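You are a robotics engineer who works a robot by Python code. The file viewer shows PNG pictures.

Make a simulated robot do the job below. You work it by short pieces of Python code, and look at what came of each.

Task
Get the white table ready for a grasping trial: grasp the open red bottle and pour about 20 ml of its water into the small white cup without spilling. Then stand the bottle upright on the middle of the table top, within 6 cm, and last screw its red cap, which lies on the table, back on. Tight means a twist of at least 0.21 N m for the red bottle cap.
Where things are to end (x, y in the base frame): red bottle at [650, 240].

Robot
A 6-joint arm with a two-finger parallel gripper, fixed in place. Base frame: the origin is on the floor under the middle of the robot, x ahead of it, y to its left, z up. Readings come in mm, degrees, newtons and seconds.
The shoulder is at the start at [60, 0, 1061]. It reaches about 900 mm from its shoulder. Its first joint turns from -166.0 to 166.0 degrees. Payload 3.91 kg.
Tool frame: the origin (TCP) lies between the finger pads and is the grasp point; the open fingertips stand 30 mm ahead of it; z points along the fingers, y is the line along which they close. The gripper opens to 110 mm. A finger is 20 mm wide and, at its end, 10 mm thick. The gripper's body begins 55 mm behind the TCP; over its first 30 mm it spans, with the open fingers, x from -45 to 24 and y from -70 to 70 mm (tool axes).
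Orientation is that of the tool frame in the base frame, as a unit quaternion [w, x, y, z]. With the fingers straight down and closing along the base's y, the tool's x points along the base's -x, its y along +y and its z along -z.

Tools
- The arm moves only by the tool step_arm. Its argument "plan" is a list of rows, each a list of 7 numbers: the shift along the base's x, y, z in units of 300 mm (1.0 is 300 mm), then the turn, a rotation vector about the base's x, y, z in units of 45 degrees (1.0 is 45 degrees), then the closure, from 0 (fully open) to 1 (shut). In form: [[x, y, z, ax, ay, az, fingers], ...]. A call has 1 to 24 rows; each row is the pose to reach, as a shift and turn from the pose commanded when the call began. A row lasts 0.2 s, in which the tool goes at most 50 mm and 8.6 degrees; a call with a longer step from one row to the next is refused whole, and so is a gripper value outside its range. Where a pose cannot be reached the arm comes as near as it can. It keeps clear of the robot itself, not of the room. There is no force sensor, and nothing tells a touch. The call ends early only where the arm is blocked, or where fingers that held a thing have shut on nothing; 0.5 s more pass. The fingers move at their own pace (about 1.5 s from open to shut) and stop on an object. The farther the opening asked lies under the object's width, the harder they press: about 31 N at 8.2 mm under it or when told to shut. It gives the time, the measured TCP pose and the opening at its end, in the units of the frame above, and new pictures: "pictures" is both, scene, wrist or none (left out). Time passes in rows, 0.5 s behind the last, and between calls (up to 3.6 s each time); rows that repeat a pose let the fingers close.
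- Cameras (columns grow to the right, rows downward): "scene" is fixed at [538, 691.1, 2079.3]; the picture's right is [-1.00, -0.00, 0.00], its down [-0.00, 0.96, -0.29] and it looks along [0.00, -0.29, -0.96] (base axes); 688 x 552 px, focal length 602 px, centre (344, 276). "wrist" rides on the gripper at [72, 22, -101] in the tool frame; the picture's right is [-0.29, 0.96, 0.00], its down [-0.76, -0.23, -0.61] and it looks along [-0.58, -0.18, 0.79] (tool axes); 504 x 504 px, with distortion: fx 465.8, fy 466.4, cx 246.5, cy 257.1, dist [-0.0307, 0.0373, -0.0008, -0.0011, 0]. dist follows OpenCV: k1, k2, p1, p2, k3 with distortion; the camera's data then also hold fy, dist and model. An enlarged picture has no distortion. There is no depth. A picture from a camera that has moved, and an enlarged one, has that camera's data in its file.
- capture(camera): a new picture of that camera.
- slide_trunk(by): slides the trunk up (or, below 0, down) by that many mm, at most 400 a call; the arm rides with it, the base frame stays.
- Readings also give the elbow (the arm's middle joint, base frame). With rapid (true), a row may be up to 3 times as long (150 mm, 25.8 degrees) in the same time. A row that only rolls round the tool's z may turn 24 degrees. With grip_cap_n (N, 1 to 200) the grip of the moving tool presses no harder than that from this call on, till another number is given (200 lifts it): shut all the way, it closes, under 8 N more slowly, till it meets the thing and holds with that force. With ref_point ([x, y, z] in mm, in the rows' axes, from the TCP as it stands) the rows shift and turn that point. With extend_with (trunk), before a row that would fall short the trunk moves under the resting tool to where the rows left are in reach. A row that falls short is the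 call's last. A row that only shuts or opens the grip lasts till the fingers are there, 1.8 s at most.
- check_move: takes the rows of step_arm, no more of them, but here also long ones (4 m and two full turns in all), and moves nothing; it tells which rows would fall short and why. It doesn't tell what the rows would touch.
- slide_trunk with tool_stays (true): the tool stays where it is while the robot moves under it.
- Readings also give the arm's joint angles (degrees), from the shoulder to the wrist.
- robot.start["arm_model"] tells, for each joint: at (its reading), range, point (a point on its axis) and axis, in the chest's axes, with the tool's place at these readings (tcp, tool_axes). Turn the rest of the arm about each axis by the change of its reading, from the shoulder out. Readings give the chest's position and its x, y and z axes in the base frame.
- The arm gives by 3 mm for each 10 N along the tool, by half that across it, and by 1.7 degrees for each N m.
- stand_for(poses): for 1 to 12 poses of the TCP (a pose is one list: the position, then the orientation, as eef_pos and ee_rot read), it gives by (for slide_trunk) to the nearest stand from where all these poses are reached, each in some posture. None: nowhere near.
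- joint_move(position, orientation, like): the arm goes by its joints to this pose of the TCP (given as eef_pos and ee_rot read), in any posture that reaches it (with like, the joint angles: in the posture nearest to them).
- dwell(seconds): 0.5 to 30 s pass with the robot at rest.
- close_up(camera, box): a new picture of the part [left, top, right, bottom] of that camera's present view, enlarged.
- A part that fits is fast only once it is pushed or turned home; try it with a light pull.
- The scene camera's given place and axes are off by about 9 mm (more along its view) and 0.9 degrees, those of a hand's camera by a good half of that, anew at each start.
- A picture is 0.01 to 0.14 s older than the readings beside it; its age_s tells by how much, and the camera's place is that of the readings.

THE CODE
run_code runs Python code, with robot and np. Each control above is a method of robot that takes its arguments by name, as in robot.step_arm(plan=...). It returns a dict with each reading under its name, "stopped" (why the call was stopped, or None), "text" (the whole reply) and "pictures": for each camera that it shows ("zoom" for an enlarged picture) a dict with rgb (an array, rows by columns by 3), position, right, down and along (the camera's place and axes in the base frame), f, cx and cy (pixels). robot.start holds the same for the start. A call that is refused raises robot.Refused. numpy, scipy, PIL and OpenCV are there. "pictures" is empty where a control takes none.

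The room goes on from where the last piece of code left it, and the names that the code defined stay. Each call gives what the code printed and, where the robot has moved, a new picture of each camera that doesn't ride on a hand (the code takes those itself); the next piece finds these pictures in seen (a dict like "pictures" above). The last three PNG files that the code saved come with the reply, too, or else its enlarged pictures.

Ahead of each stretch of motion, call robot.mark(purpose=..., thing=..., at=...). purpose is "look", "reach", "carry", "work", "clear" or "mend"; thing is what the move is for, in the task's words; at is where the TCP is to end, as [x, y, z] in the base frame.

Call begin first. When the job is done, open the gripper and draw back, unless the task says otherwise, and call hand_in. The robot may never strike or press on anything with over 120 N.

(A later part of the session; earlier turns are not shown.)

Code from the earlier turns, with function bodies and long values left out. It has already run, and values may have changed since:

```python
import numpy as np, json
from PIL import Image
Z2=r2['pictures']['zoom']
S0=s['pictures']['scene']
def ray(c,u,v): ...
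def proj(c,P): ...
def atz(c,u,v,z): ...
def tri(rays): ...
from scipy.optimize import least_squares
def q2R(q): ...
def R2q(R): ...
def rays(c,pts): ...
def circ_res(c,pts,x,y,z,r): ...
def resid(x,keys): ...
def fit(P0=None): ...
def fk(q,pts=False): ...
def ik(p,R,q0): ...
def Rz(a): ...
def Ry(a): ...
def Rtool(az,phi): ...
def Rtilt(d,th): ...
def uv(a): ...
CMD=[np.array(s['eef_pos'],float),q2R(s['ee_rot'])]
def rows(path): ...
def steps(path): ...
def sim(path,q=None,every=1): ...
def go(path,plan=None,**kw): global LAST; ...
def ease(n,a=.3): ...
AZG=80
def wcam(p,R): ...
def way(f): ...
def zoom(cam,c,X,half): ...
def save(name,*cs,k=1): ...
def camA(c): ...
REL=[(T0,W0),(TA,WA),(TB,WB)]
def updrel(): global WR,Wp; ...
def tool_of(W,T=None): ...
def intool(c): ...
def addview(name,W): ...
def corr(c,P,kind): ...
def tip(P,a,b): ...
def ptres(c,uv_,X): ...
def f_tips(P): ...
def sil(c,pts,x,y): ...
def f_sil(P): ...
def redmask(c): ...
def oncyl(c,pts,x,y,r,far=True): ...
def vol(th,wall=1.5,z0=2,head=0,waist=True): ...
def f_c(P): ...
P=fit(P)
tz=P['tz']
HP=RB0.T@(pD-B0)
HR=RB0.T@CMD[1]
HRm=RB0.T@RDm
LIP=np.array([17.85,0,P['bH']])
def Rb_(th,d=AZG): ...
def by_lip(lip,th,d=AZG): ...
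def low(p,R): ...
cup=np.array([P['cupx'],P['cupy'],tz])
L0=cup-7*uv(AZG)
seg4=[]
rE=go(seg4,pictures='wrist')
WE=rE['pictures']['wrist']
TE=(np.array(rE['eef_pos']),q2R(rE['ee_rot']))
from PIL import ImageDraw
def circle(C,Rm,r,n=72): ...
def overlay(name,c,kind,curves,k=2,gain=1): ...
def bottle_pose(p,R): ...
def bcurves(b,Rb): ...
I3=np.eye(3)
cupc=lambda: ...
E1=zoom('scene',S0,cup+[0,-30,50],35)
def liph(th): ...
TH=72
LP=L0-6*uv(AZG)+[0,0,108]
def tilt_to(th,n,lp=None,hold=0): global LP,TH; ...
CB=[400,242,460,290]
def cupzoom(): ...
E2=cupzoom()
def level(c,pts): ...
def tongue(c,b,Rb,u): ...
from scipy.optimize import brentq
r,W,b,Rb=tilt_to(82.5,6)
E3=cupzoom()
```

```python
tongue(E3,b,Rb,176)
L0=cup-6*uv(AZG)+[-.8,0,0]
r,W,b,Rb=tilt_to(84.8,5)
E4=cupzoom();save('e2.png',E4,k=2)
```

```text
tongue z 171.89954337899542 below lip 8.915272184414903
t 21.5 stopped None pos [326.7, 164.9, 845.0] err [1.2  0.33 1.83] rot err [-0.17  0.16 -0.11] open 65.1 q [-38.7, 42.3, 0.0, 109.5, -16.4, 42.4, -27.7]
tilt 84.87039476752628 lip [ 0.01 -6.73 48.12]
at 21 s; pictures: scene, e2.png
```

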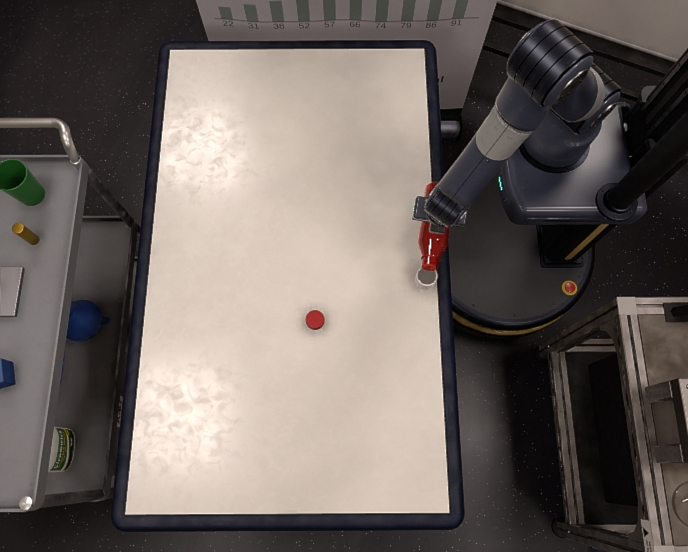

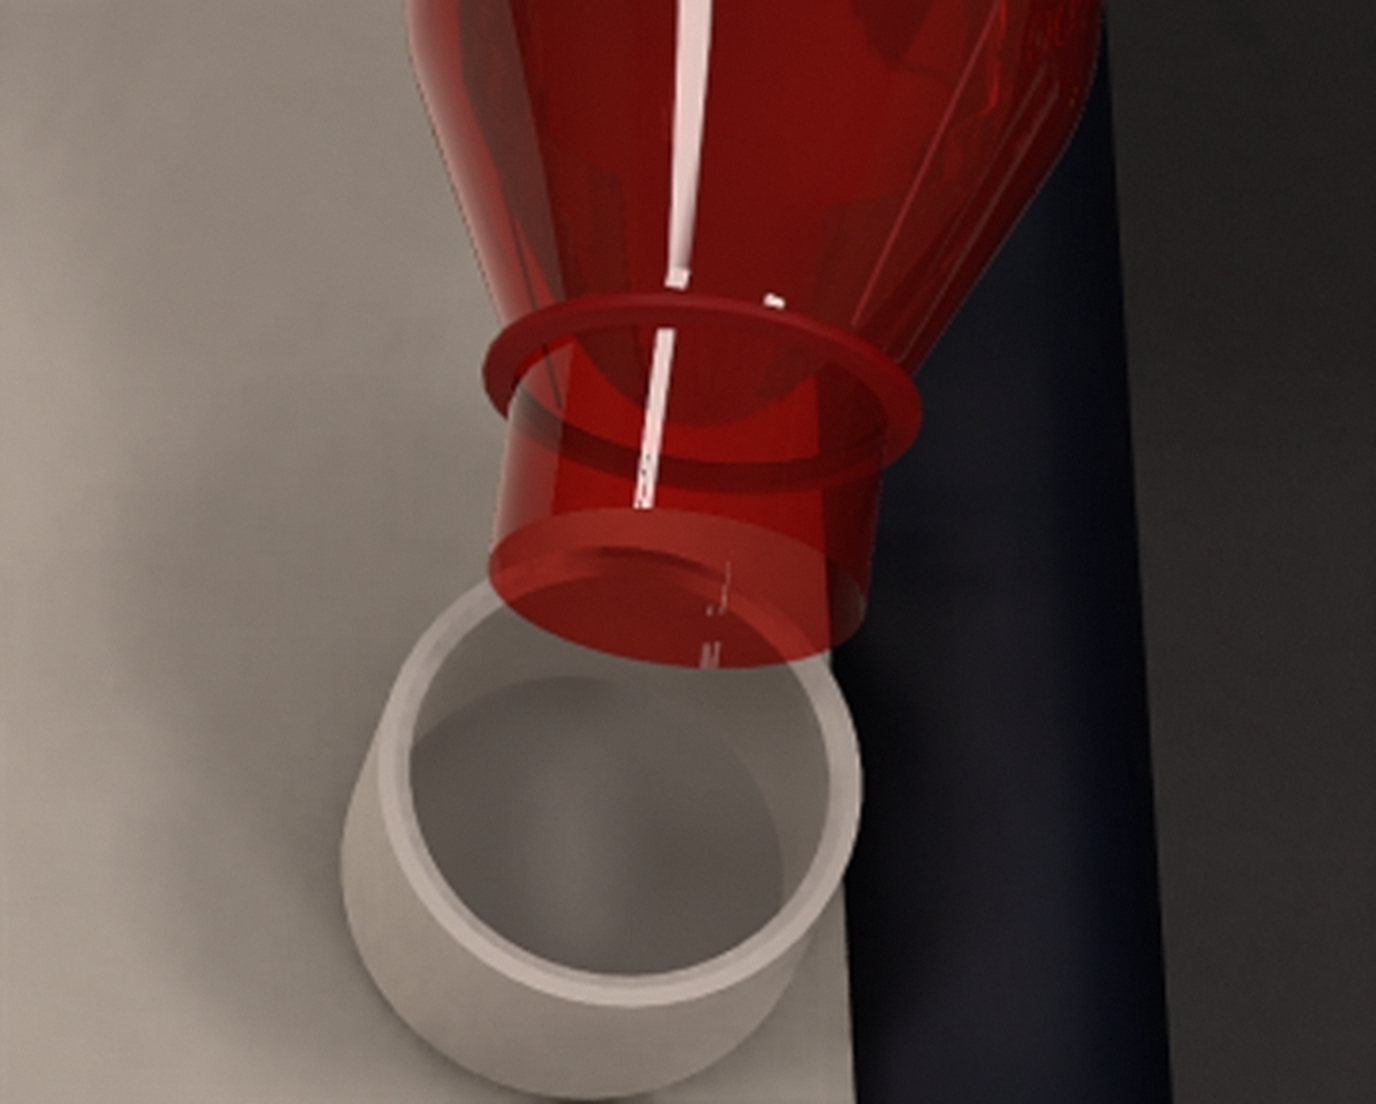

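```python
tongue(E4,b,Rb,427/2)
r,W,b,Rb=tilt_to(85.7,3)
E5=cupzoom();save('e2.png',E5,k=2)
```

```text
tongue z 179.1164383561644 below lip 3.8972970612138624
t 22.8 stopped None pos [325.7, 164.3, 845.1] err [ 0.15 -0.53 -0.07] rot err [ 0.06  0.05 -0.19] open 65.1 q [-39.1, 42.2, 0.0, 109.3, -16.6, 43.3, -27.2]
tilt 85.47130295648405 lip [-0.63 -5.55 47.7 ]
at 23 s; pictures: scene, e2.png
```

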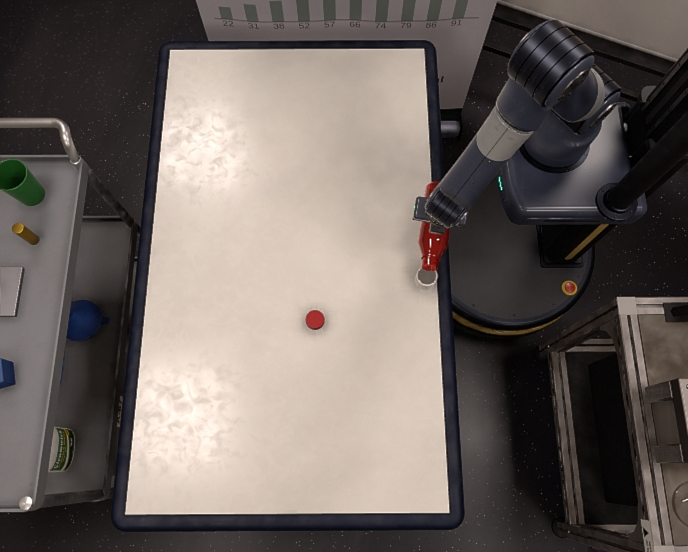

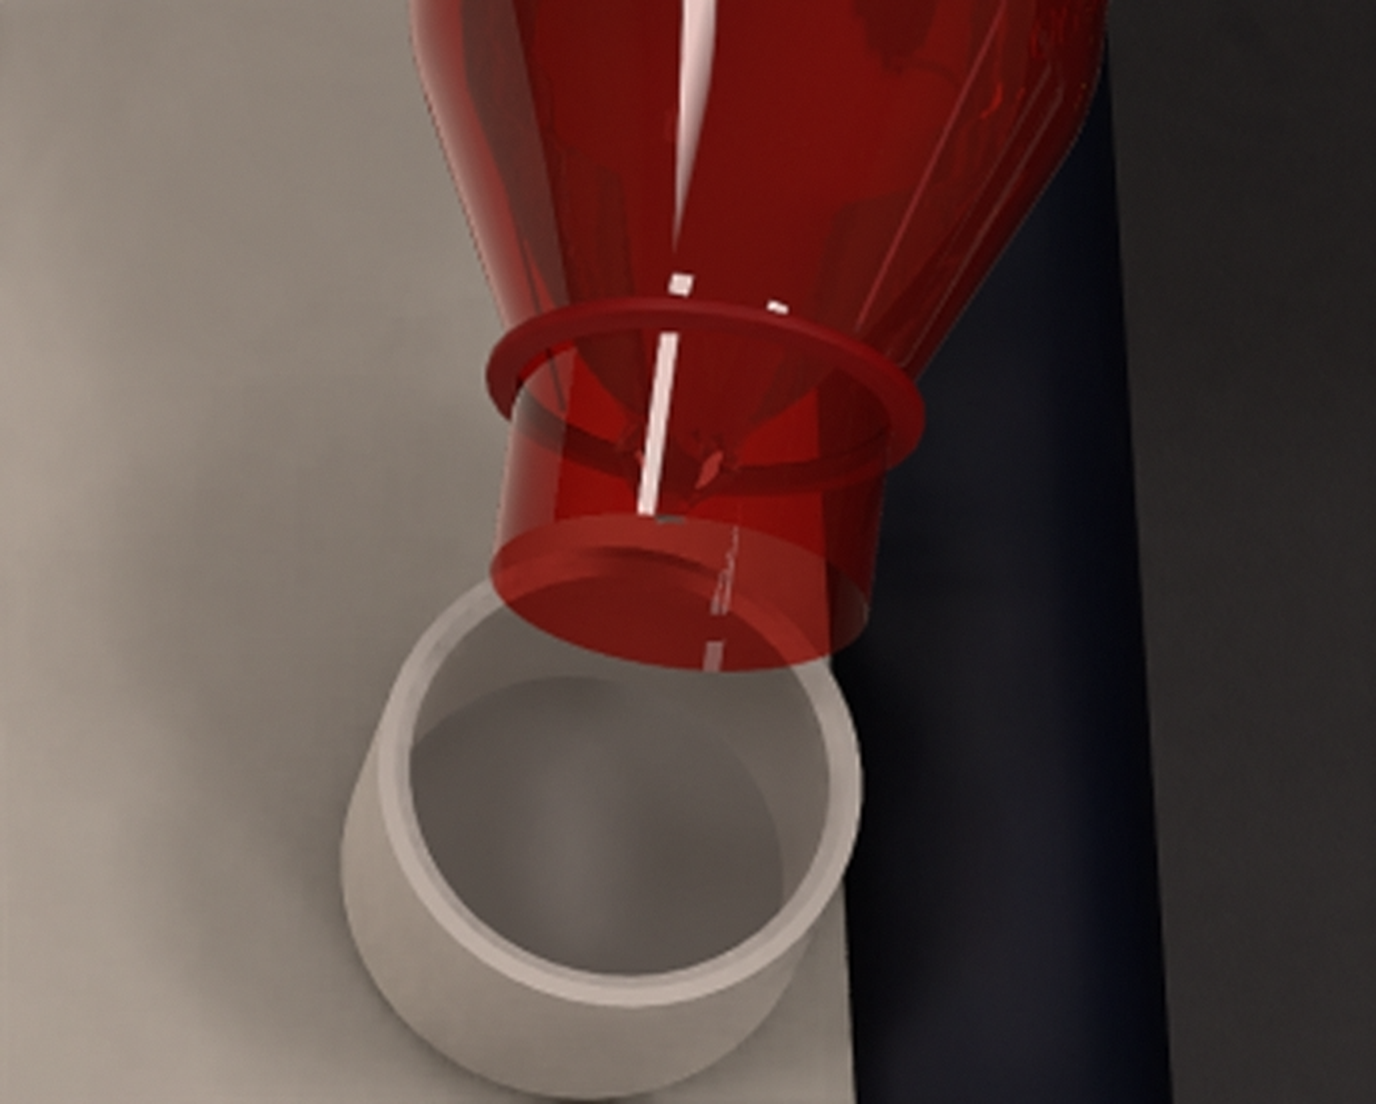

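```python
r,W,b,Rb=tilt_to(86.7,3,lp=L0+[0,0,45])
E6=cupzoom();save('e2.png',E6,k=2)
```

```text
t 24.1 stopped None pos [325.7, 164.7, 845.6] err [ 0.09 -0.47  0.22] rot err [-0.17  0.06 -0.2 ] open 65.1 q [-39.6, 42.5, 0.0, 108.7, -17.2, 44.5, -26.2]
tilt 86.6789658375032 lip [-0.69 -5.61 44.84]
at 24 s; pictures: scene, e2.png
```

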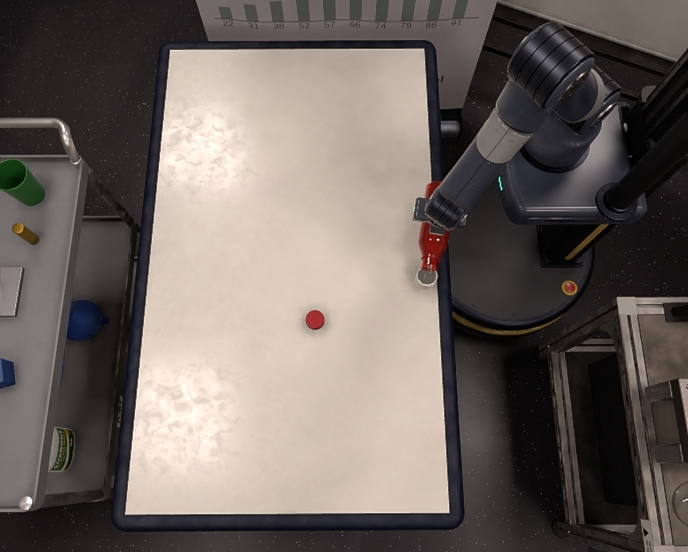

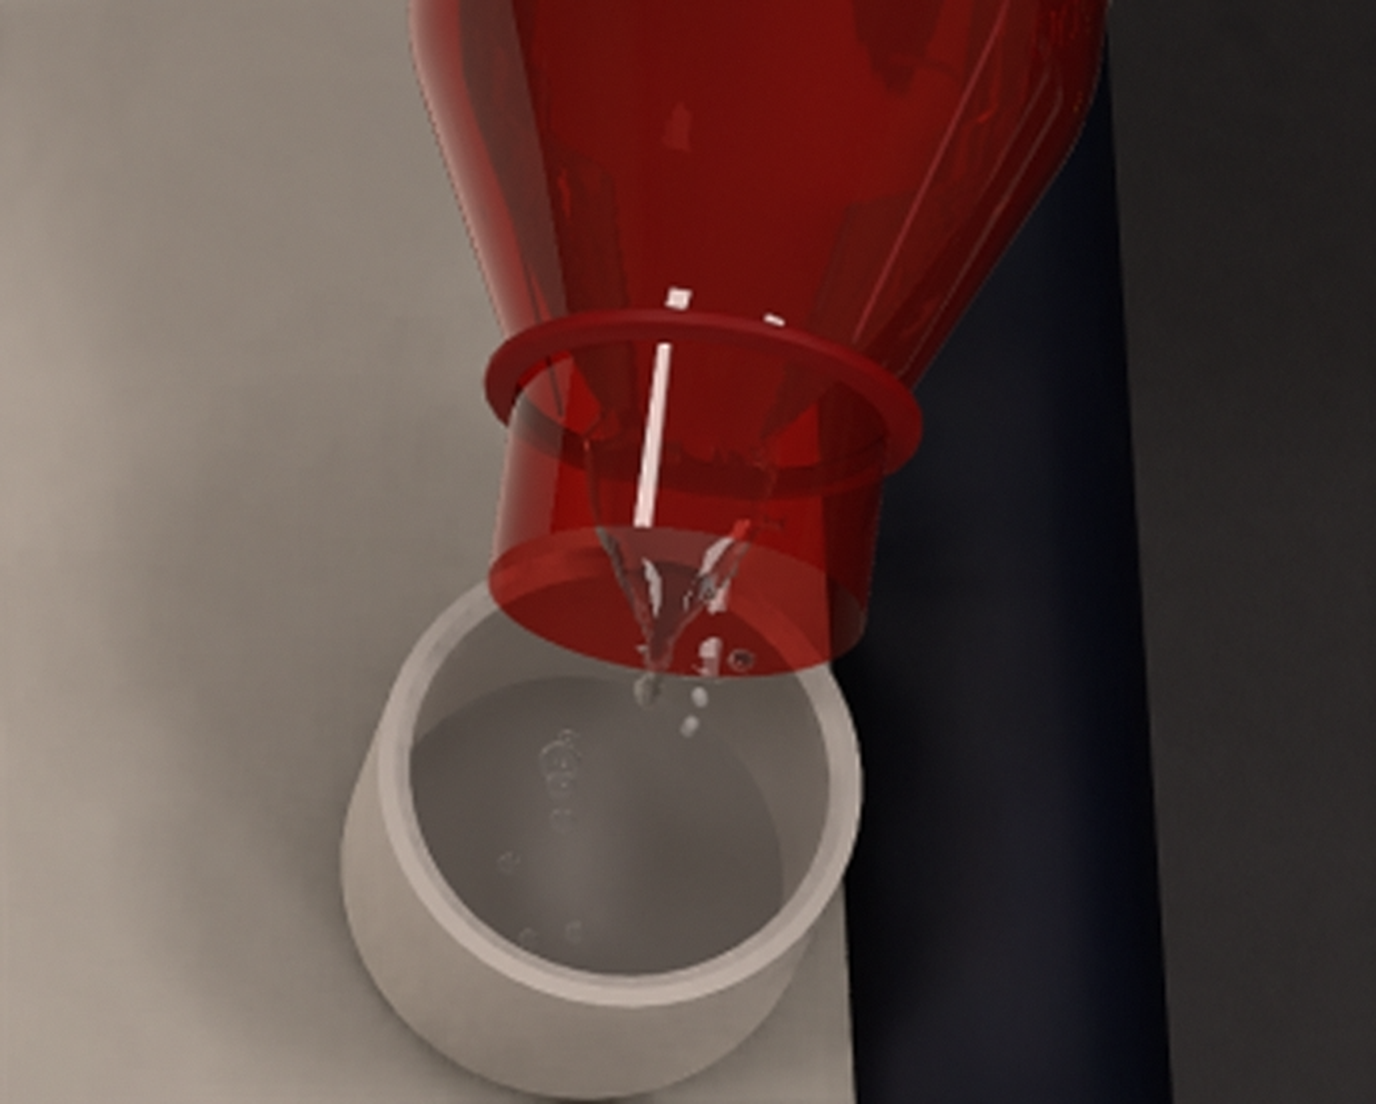

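```python
def cupz():return robot.close_up(camera='scene',box=[408,260,446,290])['pictures']['zoom']
def enh(c,lo=40,hi=150):return np.clip((c['rgb'].astype(float)-lo)*255/(hi-lo),0,255).astype('uint8')
c_=robot.capture(camera='wrist');print(c_['text'])
E7=cupz();save('e2.png',enh(E7),k=2)
```

```text
taken
at 28 s; pictures: e2.png
```

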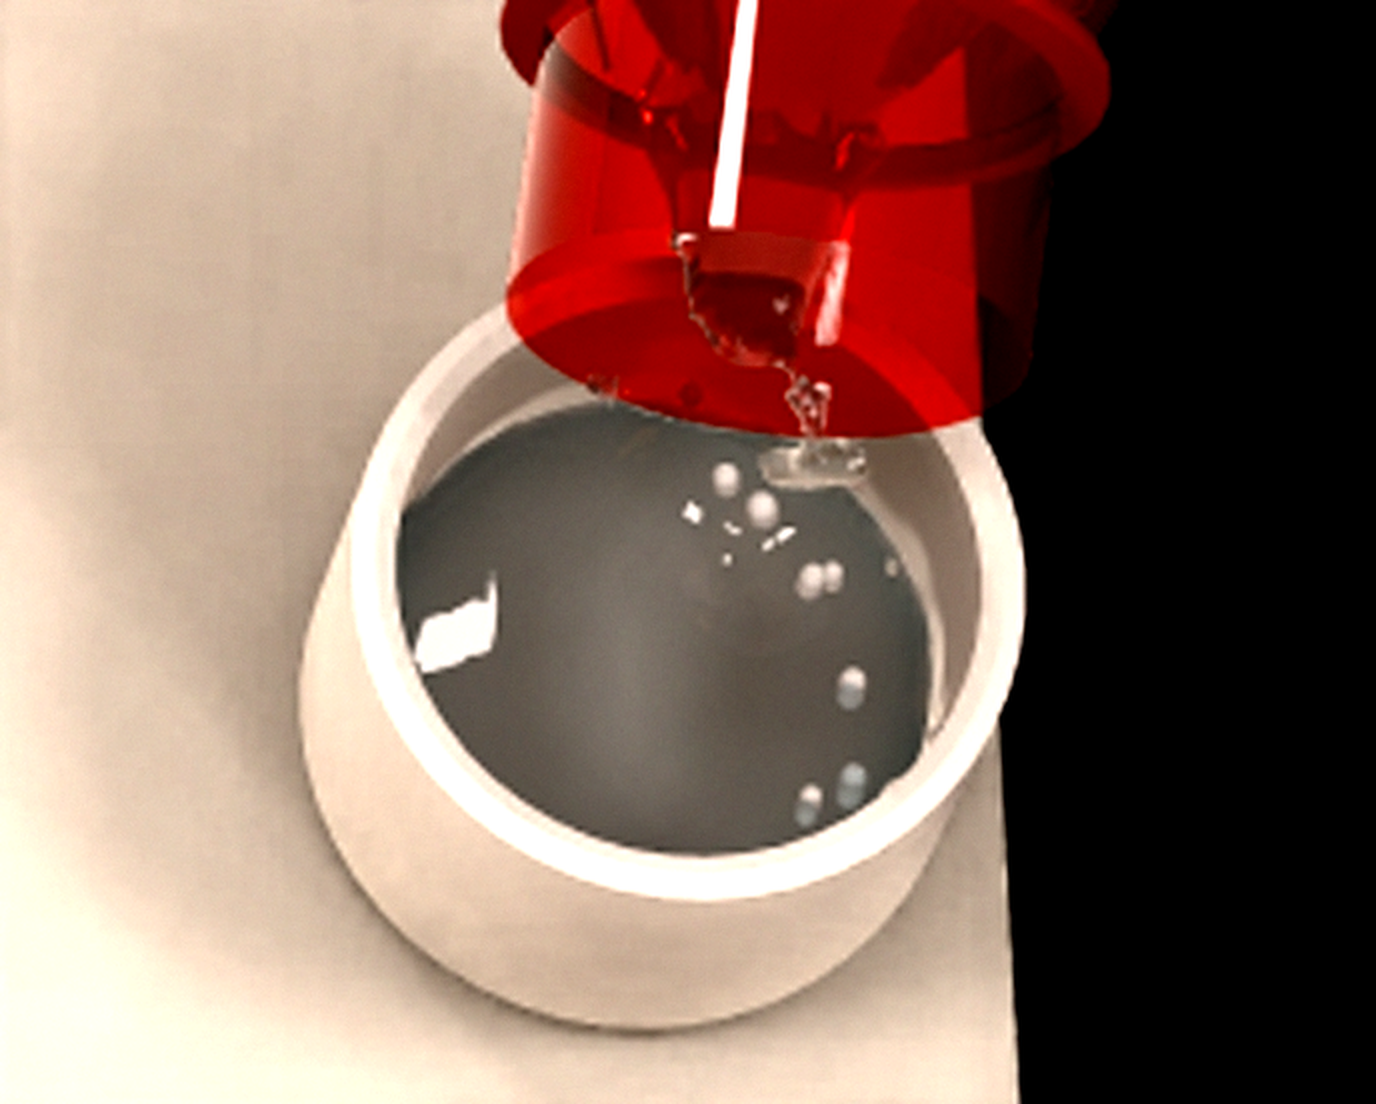

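```python
E8=cupz();save('e2.png',enh(E8,50,170),k=2)
print(level(E7,np.array([(560,392),(480,430),(440,470),(945,680),(925,570),(885,500)])/2))
print(level(E7,np.array([(580,408),(490,437),(932,680),(905,570),(860,505)])/2))
```

```text
(np.float64(14.808301924570497), array([-0.01, -0.04, -0.37,  0.23,  0.08,  0.02]))
(np.float64(9.83299036120941), array([-0.08,  0.14,  0.02,  0.03, -0.06]))
at 31 s; pictures: e2.png
```

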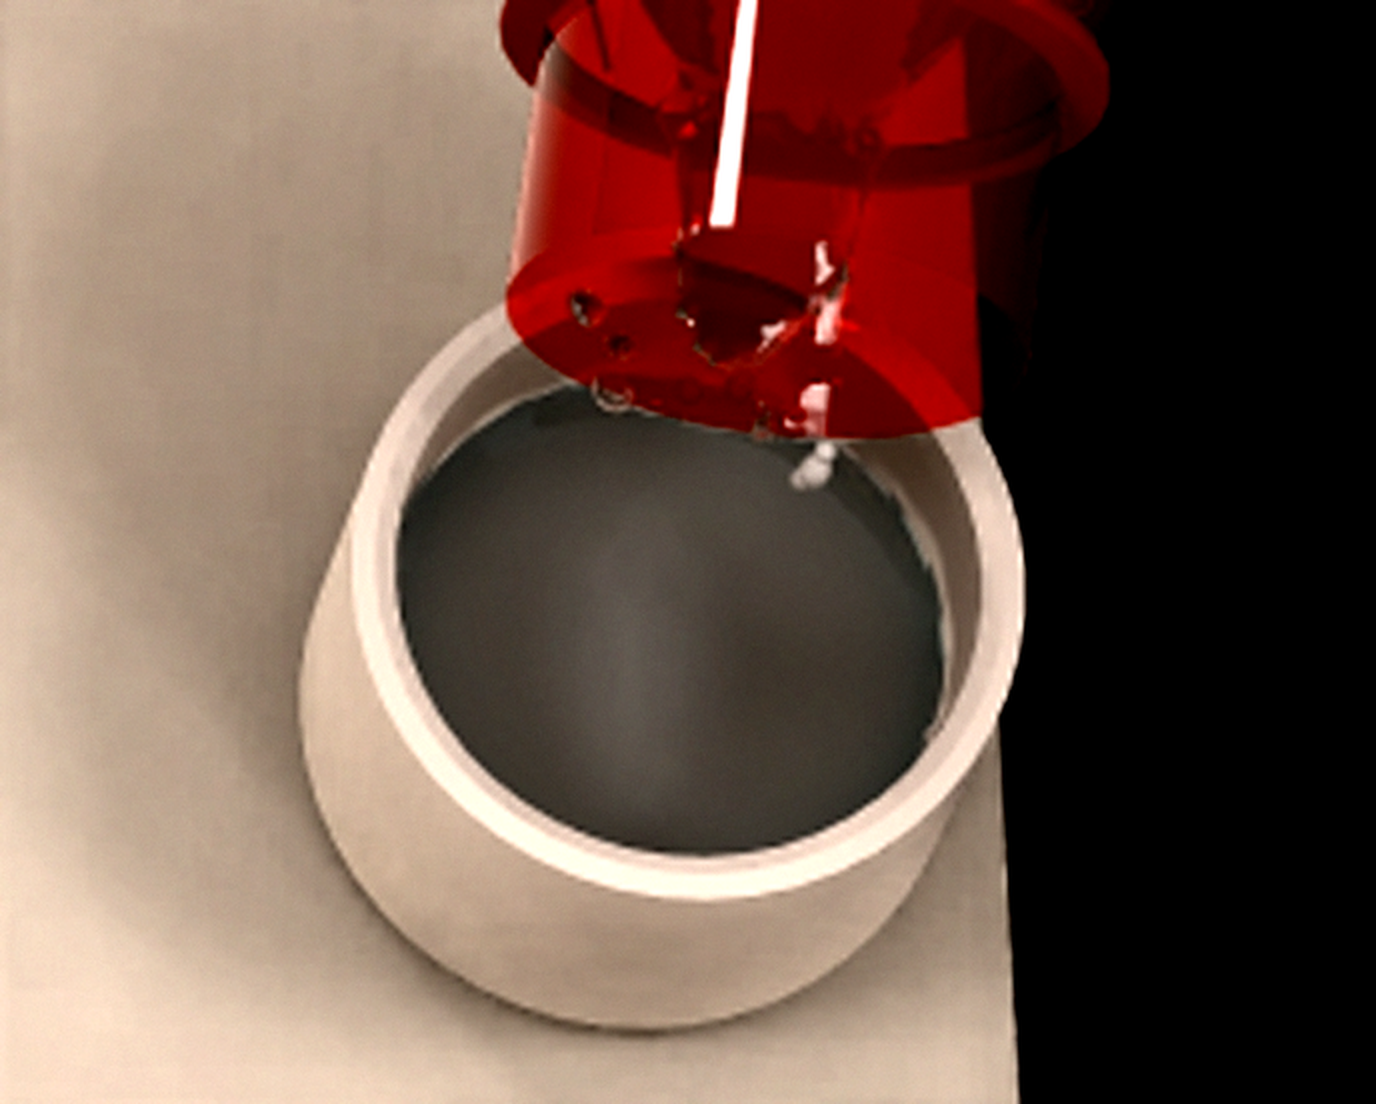

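```python
E9=cupz()
r,W,b,Rb=tilt_to(83,5,lp=L0+[0,0,52])
E10=cupz();save('e1.png',enh(E9,40,160),k=2);save('e2.png',enh(E10,40,160),k=2)
```

```text
t 36.2 stopped None pos [326.2, 164.0, 844.5] err [ 0.77 -0.12  0.34] rot err [-0.13  0.48 -0.12] open 65.1 q [-38.0, 41.4, 0.0, 110.6, -15.1, 40.6, -29.4]
tilt 83.02342416546352 lip [-0.18 -6.38 53.03]
at 36 s; pictures: scene, e1.png, e2.png
```

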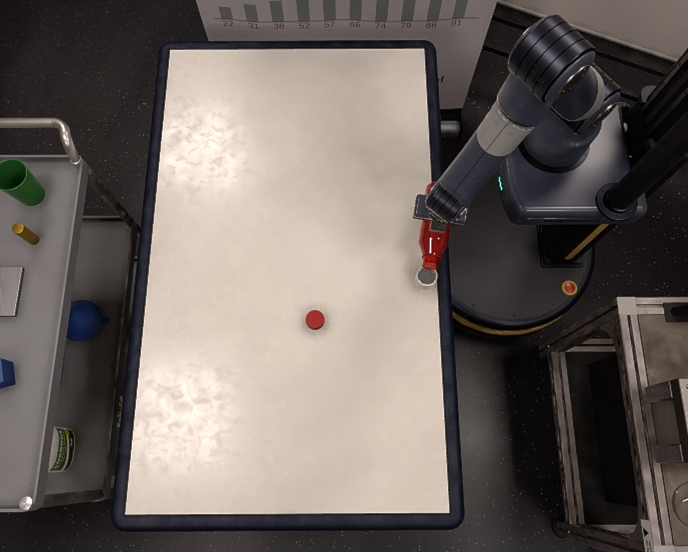

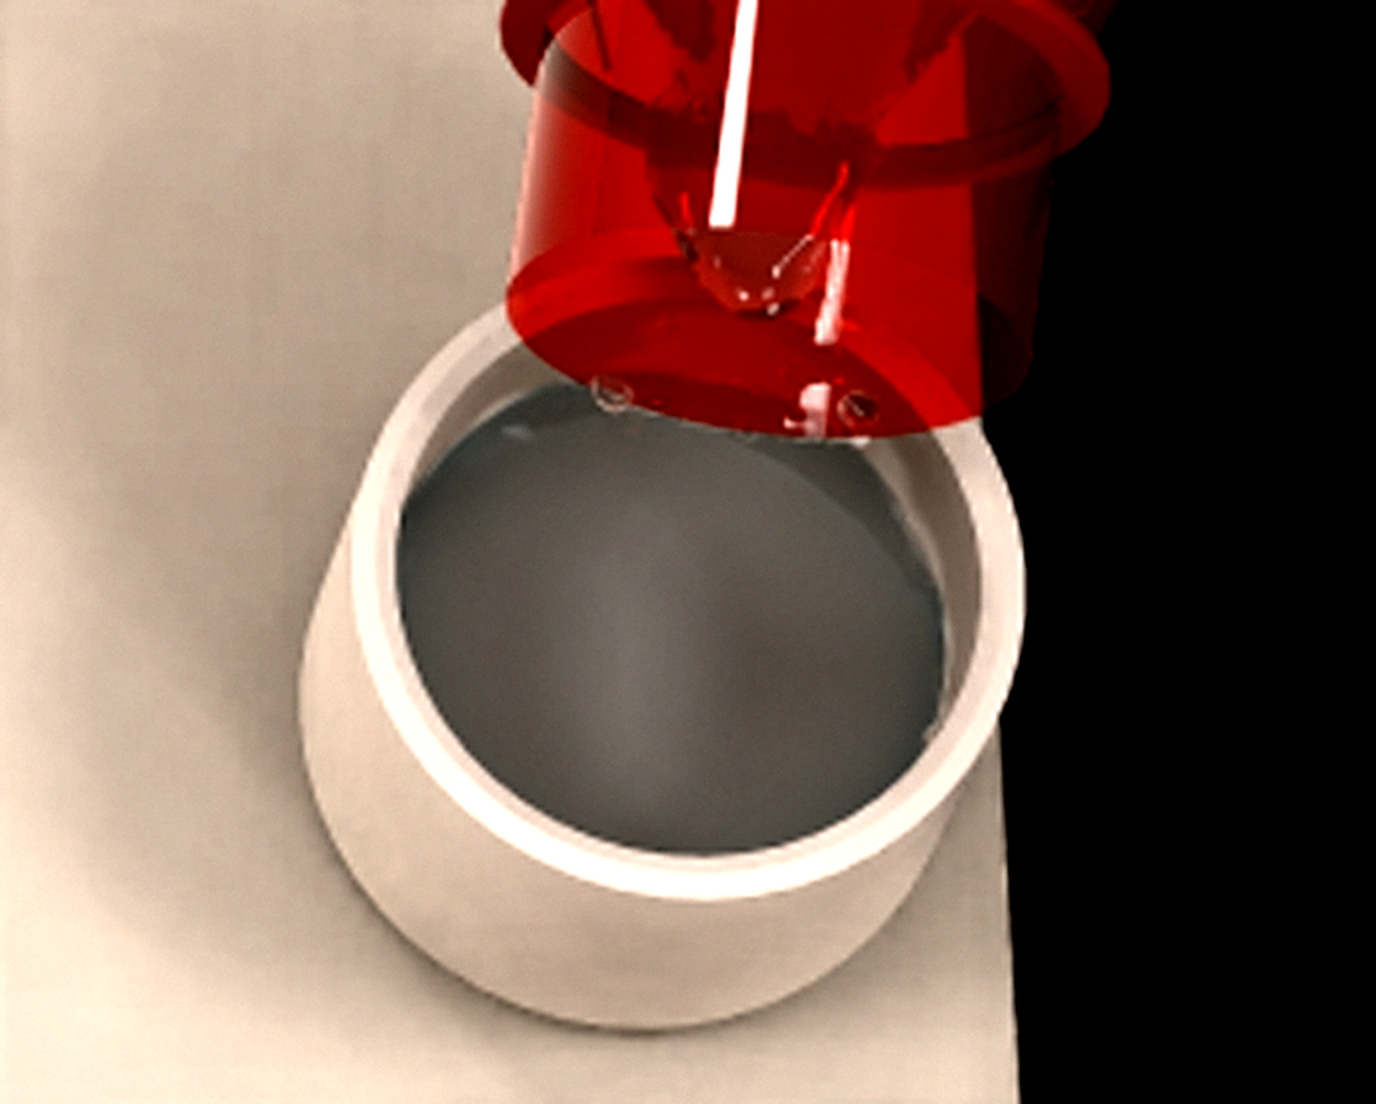

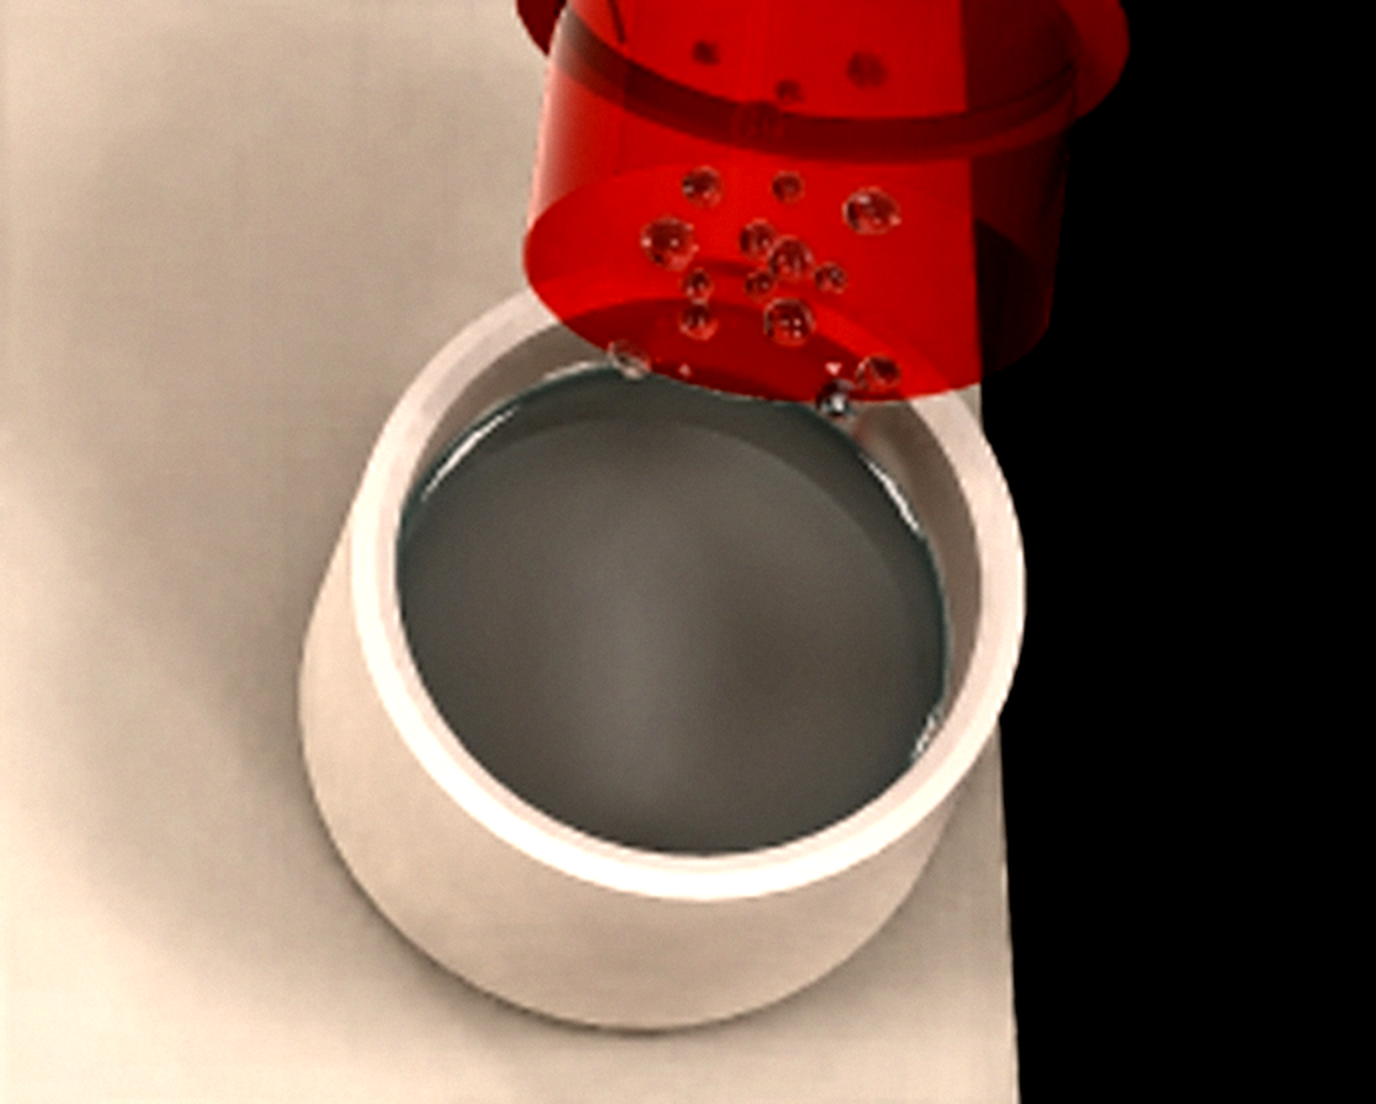

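```python
E11=cupz();save('e2.png',enh(E11,40,160),k=2)
from scipy.ndimage import map_coordinates,gaussian_filter1d
def sample(c,uvs):
    g=c['rgb'].astype(float);return np.stack([map_coordinates(g[...,i],[uvs[:,1]-.5,uvs[:,0]-.5],order=1) for i in range(3)],1)
def rimfit(c):
    cc=corr(c,P,'s');pts=[]
    for a in range(-50,225,6):
        rs=np.linspace(19,22,61);X=cup+[0,0,P['cuph']]+rs[:,None]*uv(a);v=sample(c,proj(cc,X)).mean(1)
        i=np.argmax(gaussian_filter1d(v,3,order=1));pts.append(X[i,:2])
    pts=np.array(pts);return least_squares(lambda x:np.linalg.norm(pts-x[:2],axis=1)-x[2],[*cup[:2],20],loss='soft_l1',f_scale=.1).x
for name,c in (('dry',Z2),('dry',E1),('wet',E10),('wet',E11)):
    x=rimfit(c);cc=corr(c,P,'s');zs=np.arange(-3,36,.5);o=[]
    for angs in (range(195,228,2),range(262,285,2)):
        v=np.mean([sample(c,proj(cc,np.array([x[0],x[1],tz])+x[2]*uv(a)+zs[:,None]*[0,0,1]))[:,0] for a in angs],0)
        d=gaussian_filter1d(v,1.5,order=1);pk=[(float(zs[i]),round(float(d[i]),1)) for i in range(1,len(d)-1) if d[i]>d[i-1] and d[i]>d[i+1] and d[i]>.6 or d[i]<d[i-1] and d[i]<d[i+1] and d[i]<-.5]
        o.append(pk)
    print(name,x,o)
```

```text
dry [349.2  296.08  20.42] [[(2.0, 0.9), (28.5, 0.8), (33.5, 13.3)], [(2.0, 1.9), (28.0, 0.7), (33.5, 15.8)]]
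dry [349.16 296.09  20.42] [[(2.0, 1.0), (29.5, 0.8), (34.0, 13.6)], [(2.0, 1.7), (29.0, 0.8), (33.5, 14.9)]]
wet [349.26 296.08  20.43] [[(7.0, -1.4), (14.5, -1.1), (17.0, 8.9), (19.0, -2.1), (20.5, 0.9), (23.5, -1.2), (30.0, 1.3), (33.5, 8.7)], [(6.5, -0.9), (18.5, 4.7), (21.5, -0.9), (25.0, 0.9), (28.5, -1.6), (33.5, 7.0)]]
wet [349.25 296.08  20.44] [[(6.5, -1.4), (14.5, -1.0), (17.0, 8.8), (19.0, -2.3), (20.5, 0.9), (23.5, -1.2), (30.0, 1.2), (33.5, 8.6)], [(6.0, -0.9), (16.0, 4.0), (18.5, 4.1), (22.0, -0.7), (24.5, 1.1), (27.0, -0.8), (29.0, -1.4), (33.5, 6.5)]]
at 37 s; pictures: e2.png
```

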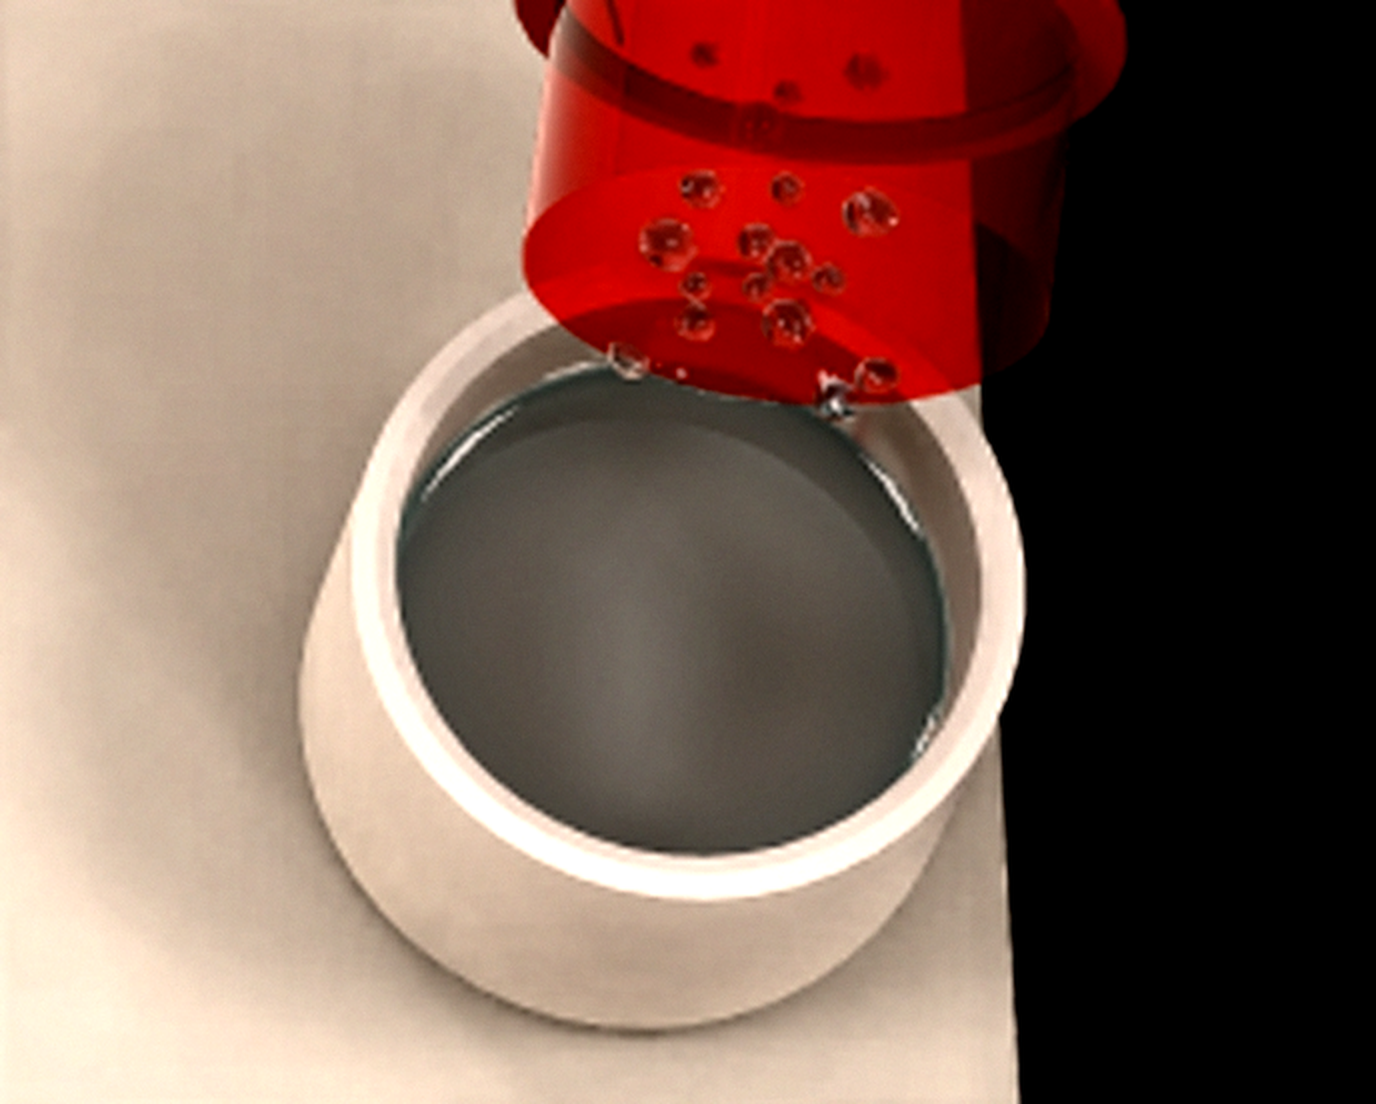

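```python
updrel()
BP=np.array([650,237,tz])
def plan_place(azp):
    endp=BP+Rz(azp)@HP+[0,0,8];out=[]
    for f in ease(24,.25):
        th=83*(1-min(1,f/.93));h=np.clip((f-.08)/.92,0,1);h=h*h*(3-2*h)*.5+h*.5
        az=AZG+(azp-AZG)*h**(.8 if azp<0 else 1.3)
        p=CMD[0]+(endp-CMD[0])*np.array([h,f,f]);p[2]+=50*np.sin(np.pi*f)**.8 if f<1 else 0
        out.append((p,Rb_(th,az)@HR,1))
    return out
for azp in (-15,55):
    pl=plan_place(azp);print(azp,steps(pl).max(0));q=sim(pl,every=2)
    print([round(float(low(p,R)[2]-tz)) for p,R,_ in pl])
    if azp<0:
        p0=pl[-1][0]
        sim([(p0+(np.array([560,290,900])-p0)*f,Rtool(-15+20*f*f,22+55*f),0) for f in np.linspace(0,1,8)],q)
```

```text
-15 [22.11  7.73]
0 [325.43 164.65 846.67] [-38.03  41.07   0.   110.83 -15.03  39.87 -29.45] 0.0
2 [325.43 168.48 858.22] [-36.74  37.86   0.   112.65 -11.18  37.21 -33.92] 0.0
4 [338.89 175.06 873.48] [-32.88  34.48   0.   113.34  -2.33  33.78 -37.56] 0.0
6 [367.59 182.67 887.41] [-28.53  32.55   0.   112.89   7.8   28.87 -39.13] 0.0
8 [403.8  190.33 897.68] [-25.69  32.29   0.   112.13  17.19  21.6  -38.34] 0.0
10 [444.83 197.99 904.04] [-24.93  33.74   0.   110.93  24.6   11.61 -34.46] 0.0
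12 [488.11 205.65 906.33] [-26.17  37.04   0.   108.67  92.08  -1.21 -90.31] 0.0
14 [531.09 213.3  904.56] [-28.72  42.2    0.   104.69  51.13 -14.29 -38.29] 0.0
16 [571.2  220.96 898.88] [-31.63  48.94   0.    98.57  56.9  -27.8  -34.59] 0.0
18 [605.69 228.57 889.52] [-34.16  56.69   0.    90.71  62.02 -40.43 -32.8 ] 0.0
20 [629.09 235.1  878.29] [-35.68  63.33   0.    83.17  65.67 -49.06 -32.87] 0.0
22 [639.27 238.85 869.19] [-35.97  65.85   0.    78.98  69.77 -49.86 -35.68] 0.0
23 [640.37 239.32 867.17] [-36.01  66.27   0.    78.44  70.15 -49.98 -35.89] 0.0
[14, 17, 20, 23, 26, 29, 32, 34, 35, 36, 37, 37, 37, 36, 35, 33, 31, 29, 26, 23, 19, 14, 10, 8]
0 [640.37 239.32 867.17] [-36.01  66.27   0.    78.44  70.15 -49.98 -35.89] 0.0
1 [628.89 246.56 871.86] [-36.27  62.41   0.    79.48  79.59 -43.13 -44.44] 0.0
2 [617.41 253.8  876.55] [-36.07  58.98   0.    79.92  91.37 -36.94 -56.19] 0.0
3 [605.93 261.04 881.24] [-35.5   56.1    0.    79.71 106.82 -32.22 -72.42] 0.0
4 [594.44 268.28 885.93] [-34.66  53.91   0.    78.73 126.04 -30.24 -93.18] 0.0
5 [582.96 275.52 890.62] [ -33.72   52.51    0.     76.89  145.75  -32.09 -115.14] 0.0
6 [571.48 282.76 895.31] [ -32.83   52.03    0.     74.08  161.44  -37.67 -133.77] 0.0
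7 [560. 290. 900.] [ -32.18   52.53    0.     70.24  171.78  -45.93 -147.72] 0.0
55 [22.3   4.93]
0 [325.43 164.57 846.67] [-38.02  41.07   0.   110.83 -15.04  39.87 -29.45] 0.0
2 [325.43 167.86 858.22] [-36.66  37.83   0.   112.72 -11.21  37.17 -33.97] 0.0
4 [339.07 173.52 873.48] [-32.76  34.36   0.   113.59  -2.69  33.47 -44.59] 0.0
6 [368.15 180.07 887.41] [-27.15  32.94   0.   112.1   10.62  30.98 -59.97] 0.0
8 [404.83 186.65 897.68] [-21.65  33.81   0.   109.1   26.56  30.23 -76.55] 0.0
10 [446.4  193.23 904.04] [-16.92  36.55   0.   105.16  43.33  30.95 -92.3 ] 0.0
12 [490.26 199.81 906.33] [ -13.24   40.69    0.    100.75   60.     32.71 -106.52] 0.0
14 [533.81 206.39 904.56] [ -10.64   45.8     0.     96.19   76.26   35.39 -119.4 ] 0.0
16 [574.44 212.97 898.88] [  -9.03   51.62    0.     91.64   91.7    39.24 -131.05] 0.0
18 [609.38 219.51 889.52] [  -8.23   57.96    0.     87.12  105.44   44.55 -141.1 ] 0.0
20 [633.1  225.12 878.29] [  -8.18   63.32    0.     83.15  114.23   49.08 -147.09] 0.0
22 [643.41 228.34 869.19] [  -8.67   65.18    0.     80.88  115.49   48.13 -147.07] 0.0
23 [644.53 228.74 867.17] [  -8.73   65.53    0.     80.57  115.7    48.06 -147.17] 0.0
[14, 17, 20, 23, 26, 29, 32, 34, 35, 36, 37, 37, 37, 36, 35, 33, 31, 29, 26, 23, 19, 14, 10, 8]
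at 37 s; pictures: none, as the robot has not moved
```

```python
AZP=55
endp=BP+Rz(AZP)@HP;pl=[]
for f in ease(21,.27):
    th=83*(1-min(1,f/.96));h=np.clip((f-.08)/.92,0,1);h=h*h*(3-2*h)*.5+h*.5
    p=CMD[0]+(endp+[0,0,12]-CMD[0])*np.array([h,f,f]);p[2]+=50*np.sin(np.pi*f)**.8 if f<1-1e-9 else 0
    pl.append((p,Rb_(th,AZG+(AZP-AZG)*h**1.3)@HR,1))
pl+=[(endp+[0,0,dz],pl[-1][1],1) for dz in (6.5,2,-.5)]
print(steps(pl).max(0),[round(float(low(p,R)[2]-tz)) for p,R,_ in pl]);ck=robot.check_move(plan=rows(pl))['text'];print(ck)
assert 'every row' in ck
robot.mark(purpose='carry',thing='red bottle',at=[float(v) for v in endp])
rF=go(pl,pictures='wrist');WF=rF['pictures']['wrist'];TF=(np.array(rF['eef_pos']),q2R(rF['ee_rot']));REL.append((TF,WF))
b,Rb=bottle_pose(*tool_of(WF,TF));print(b,Rb[:,2]*57.3)
F1=zoom('scene',S0,BP+[0,0,90],50);overlay('f1.png',F1,'s',bcurves(b,Rb));save('wf.png',WF,k=2)
F2=robot.close_up(camera='scene',box=[385,240,465,304])['pictures']['zoom'];save('f2.png',F2,k=1.5)
```

```text
[25.92  5.58] [14, 17, 21, 25, 29, 33, 35, 37, 39, 39, 39, 39, 37, 35, 33, 30, 26, 23, 19, 14, 12, 7, 2, 0]
every row is in reach
t 41.8 stopped None pos [646.1, 228.7, 859.2] err [ 1.57 -0.04  0.53] rot err [-0.01  0.15  0.06] open 65.1 q [-8.5, 66.4, 0.0, 80.3, 115.9, 48.4, -147.8]
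[650.88 236.51 780.83] [ 0.13 -0.12 57.3 ]
at 42 s; pictures: scene, f1.png, wf.png, f2.png
```

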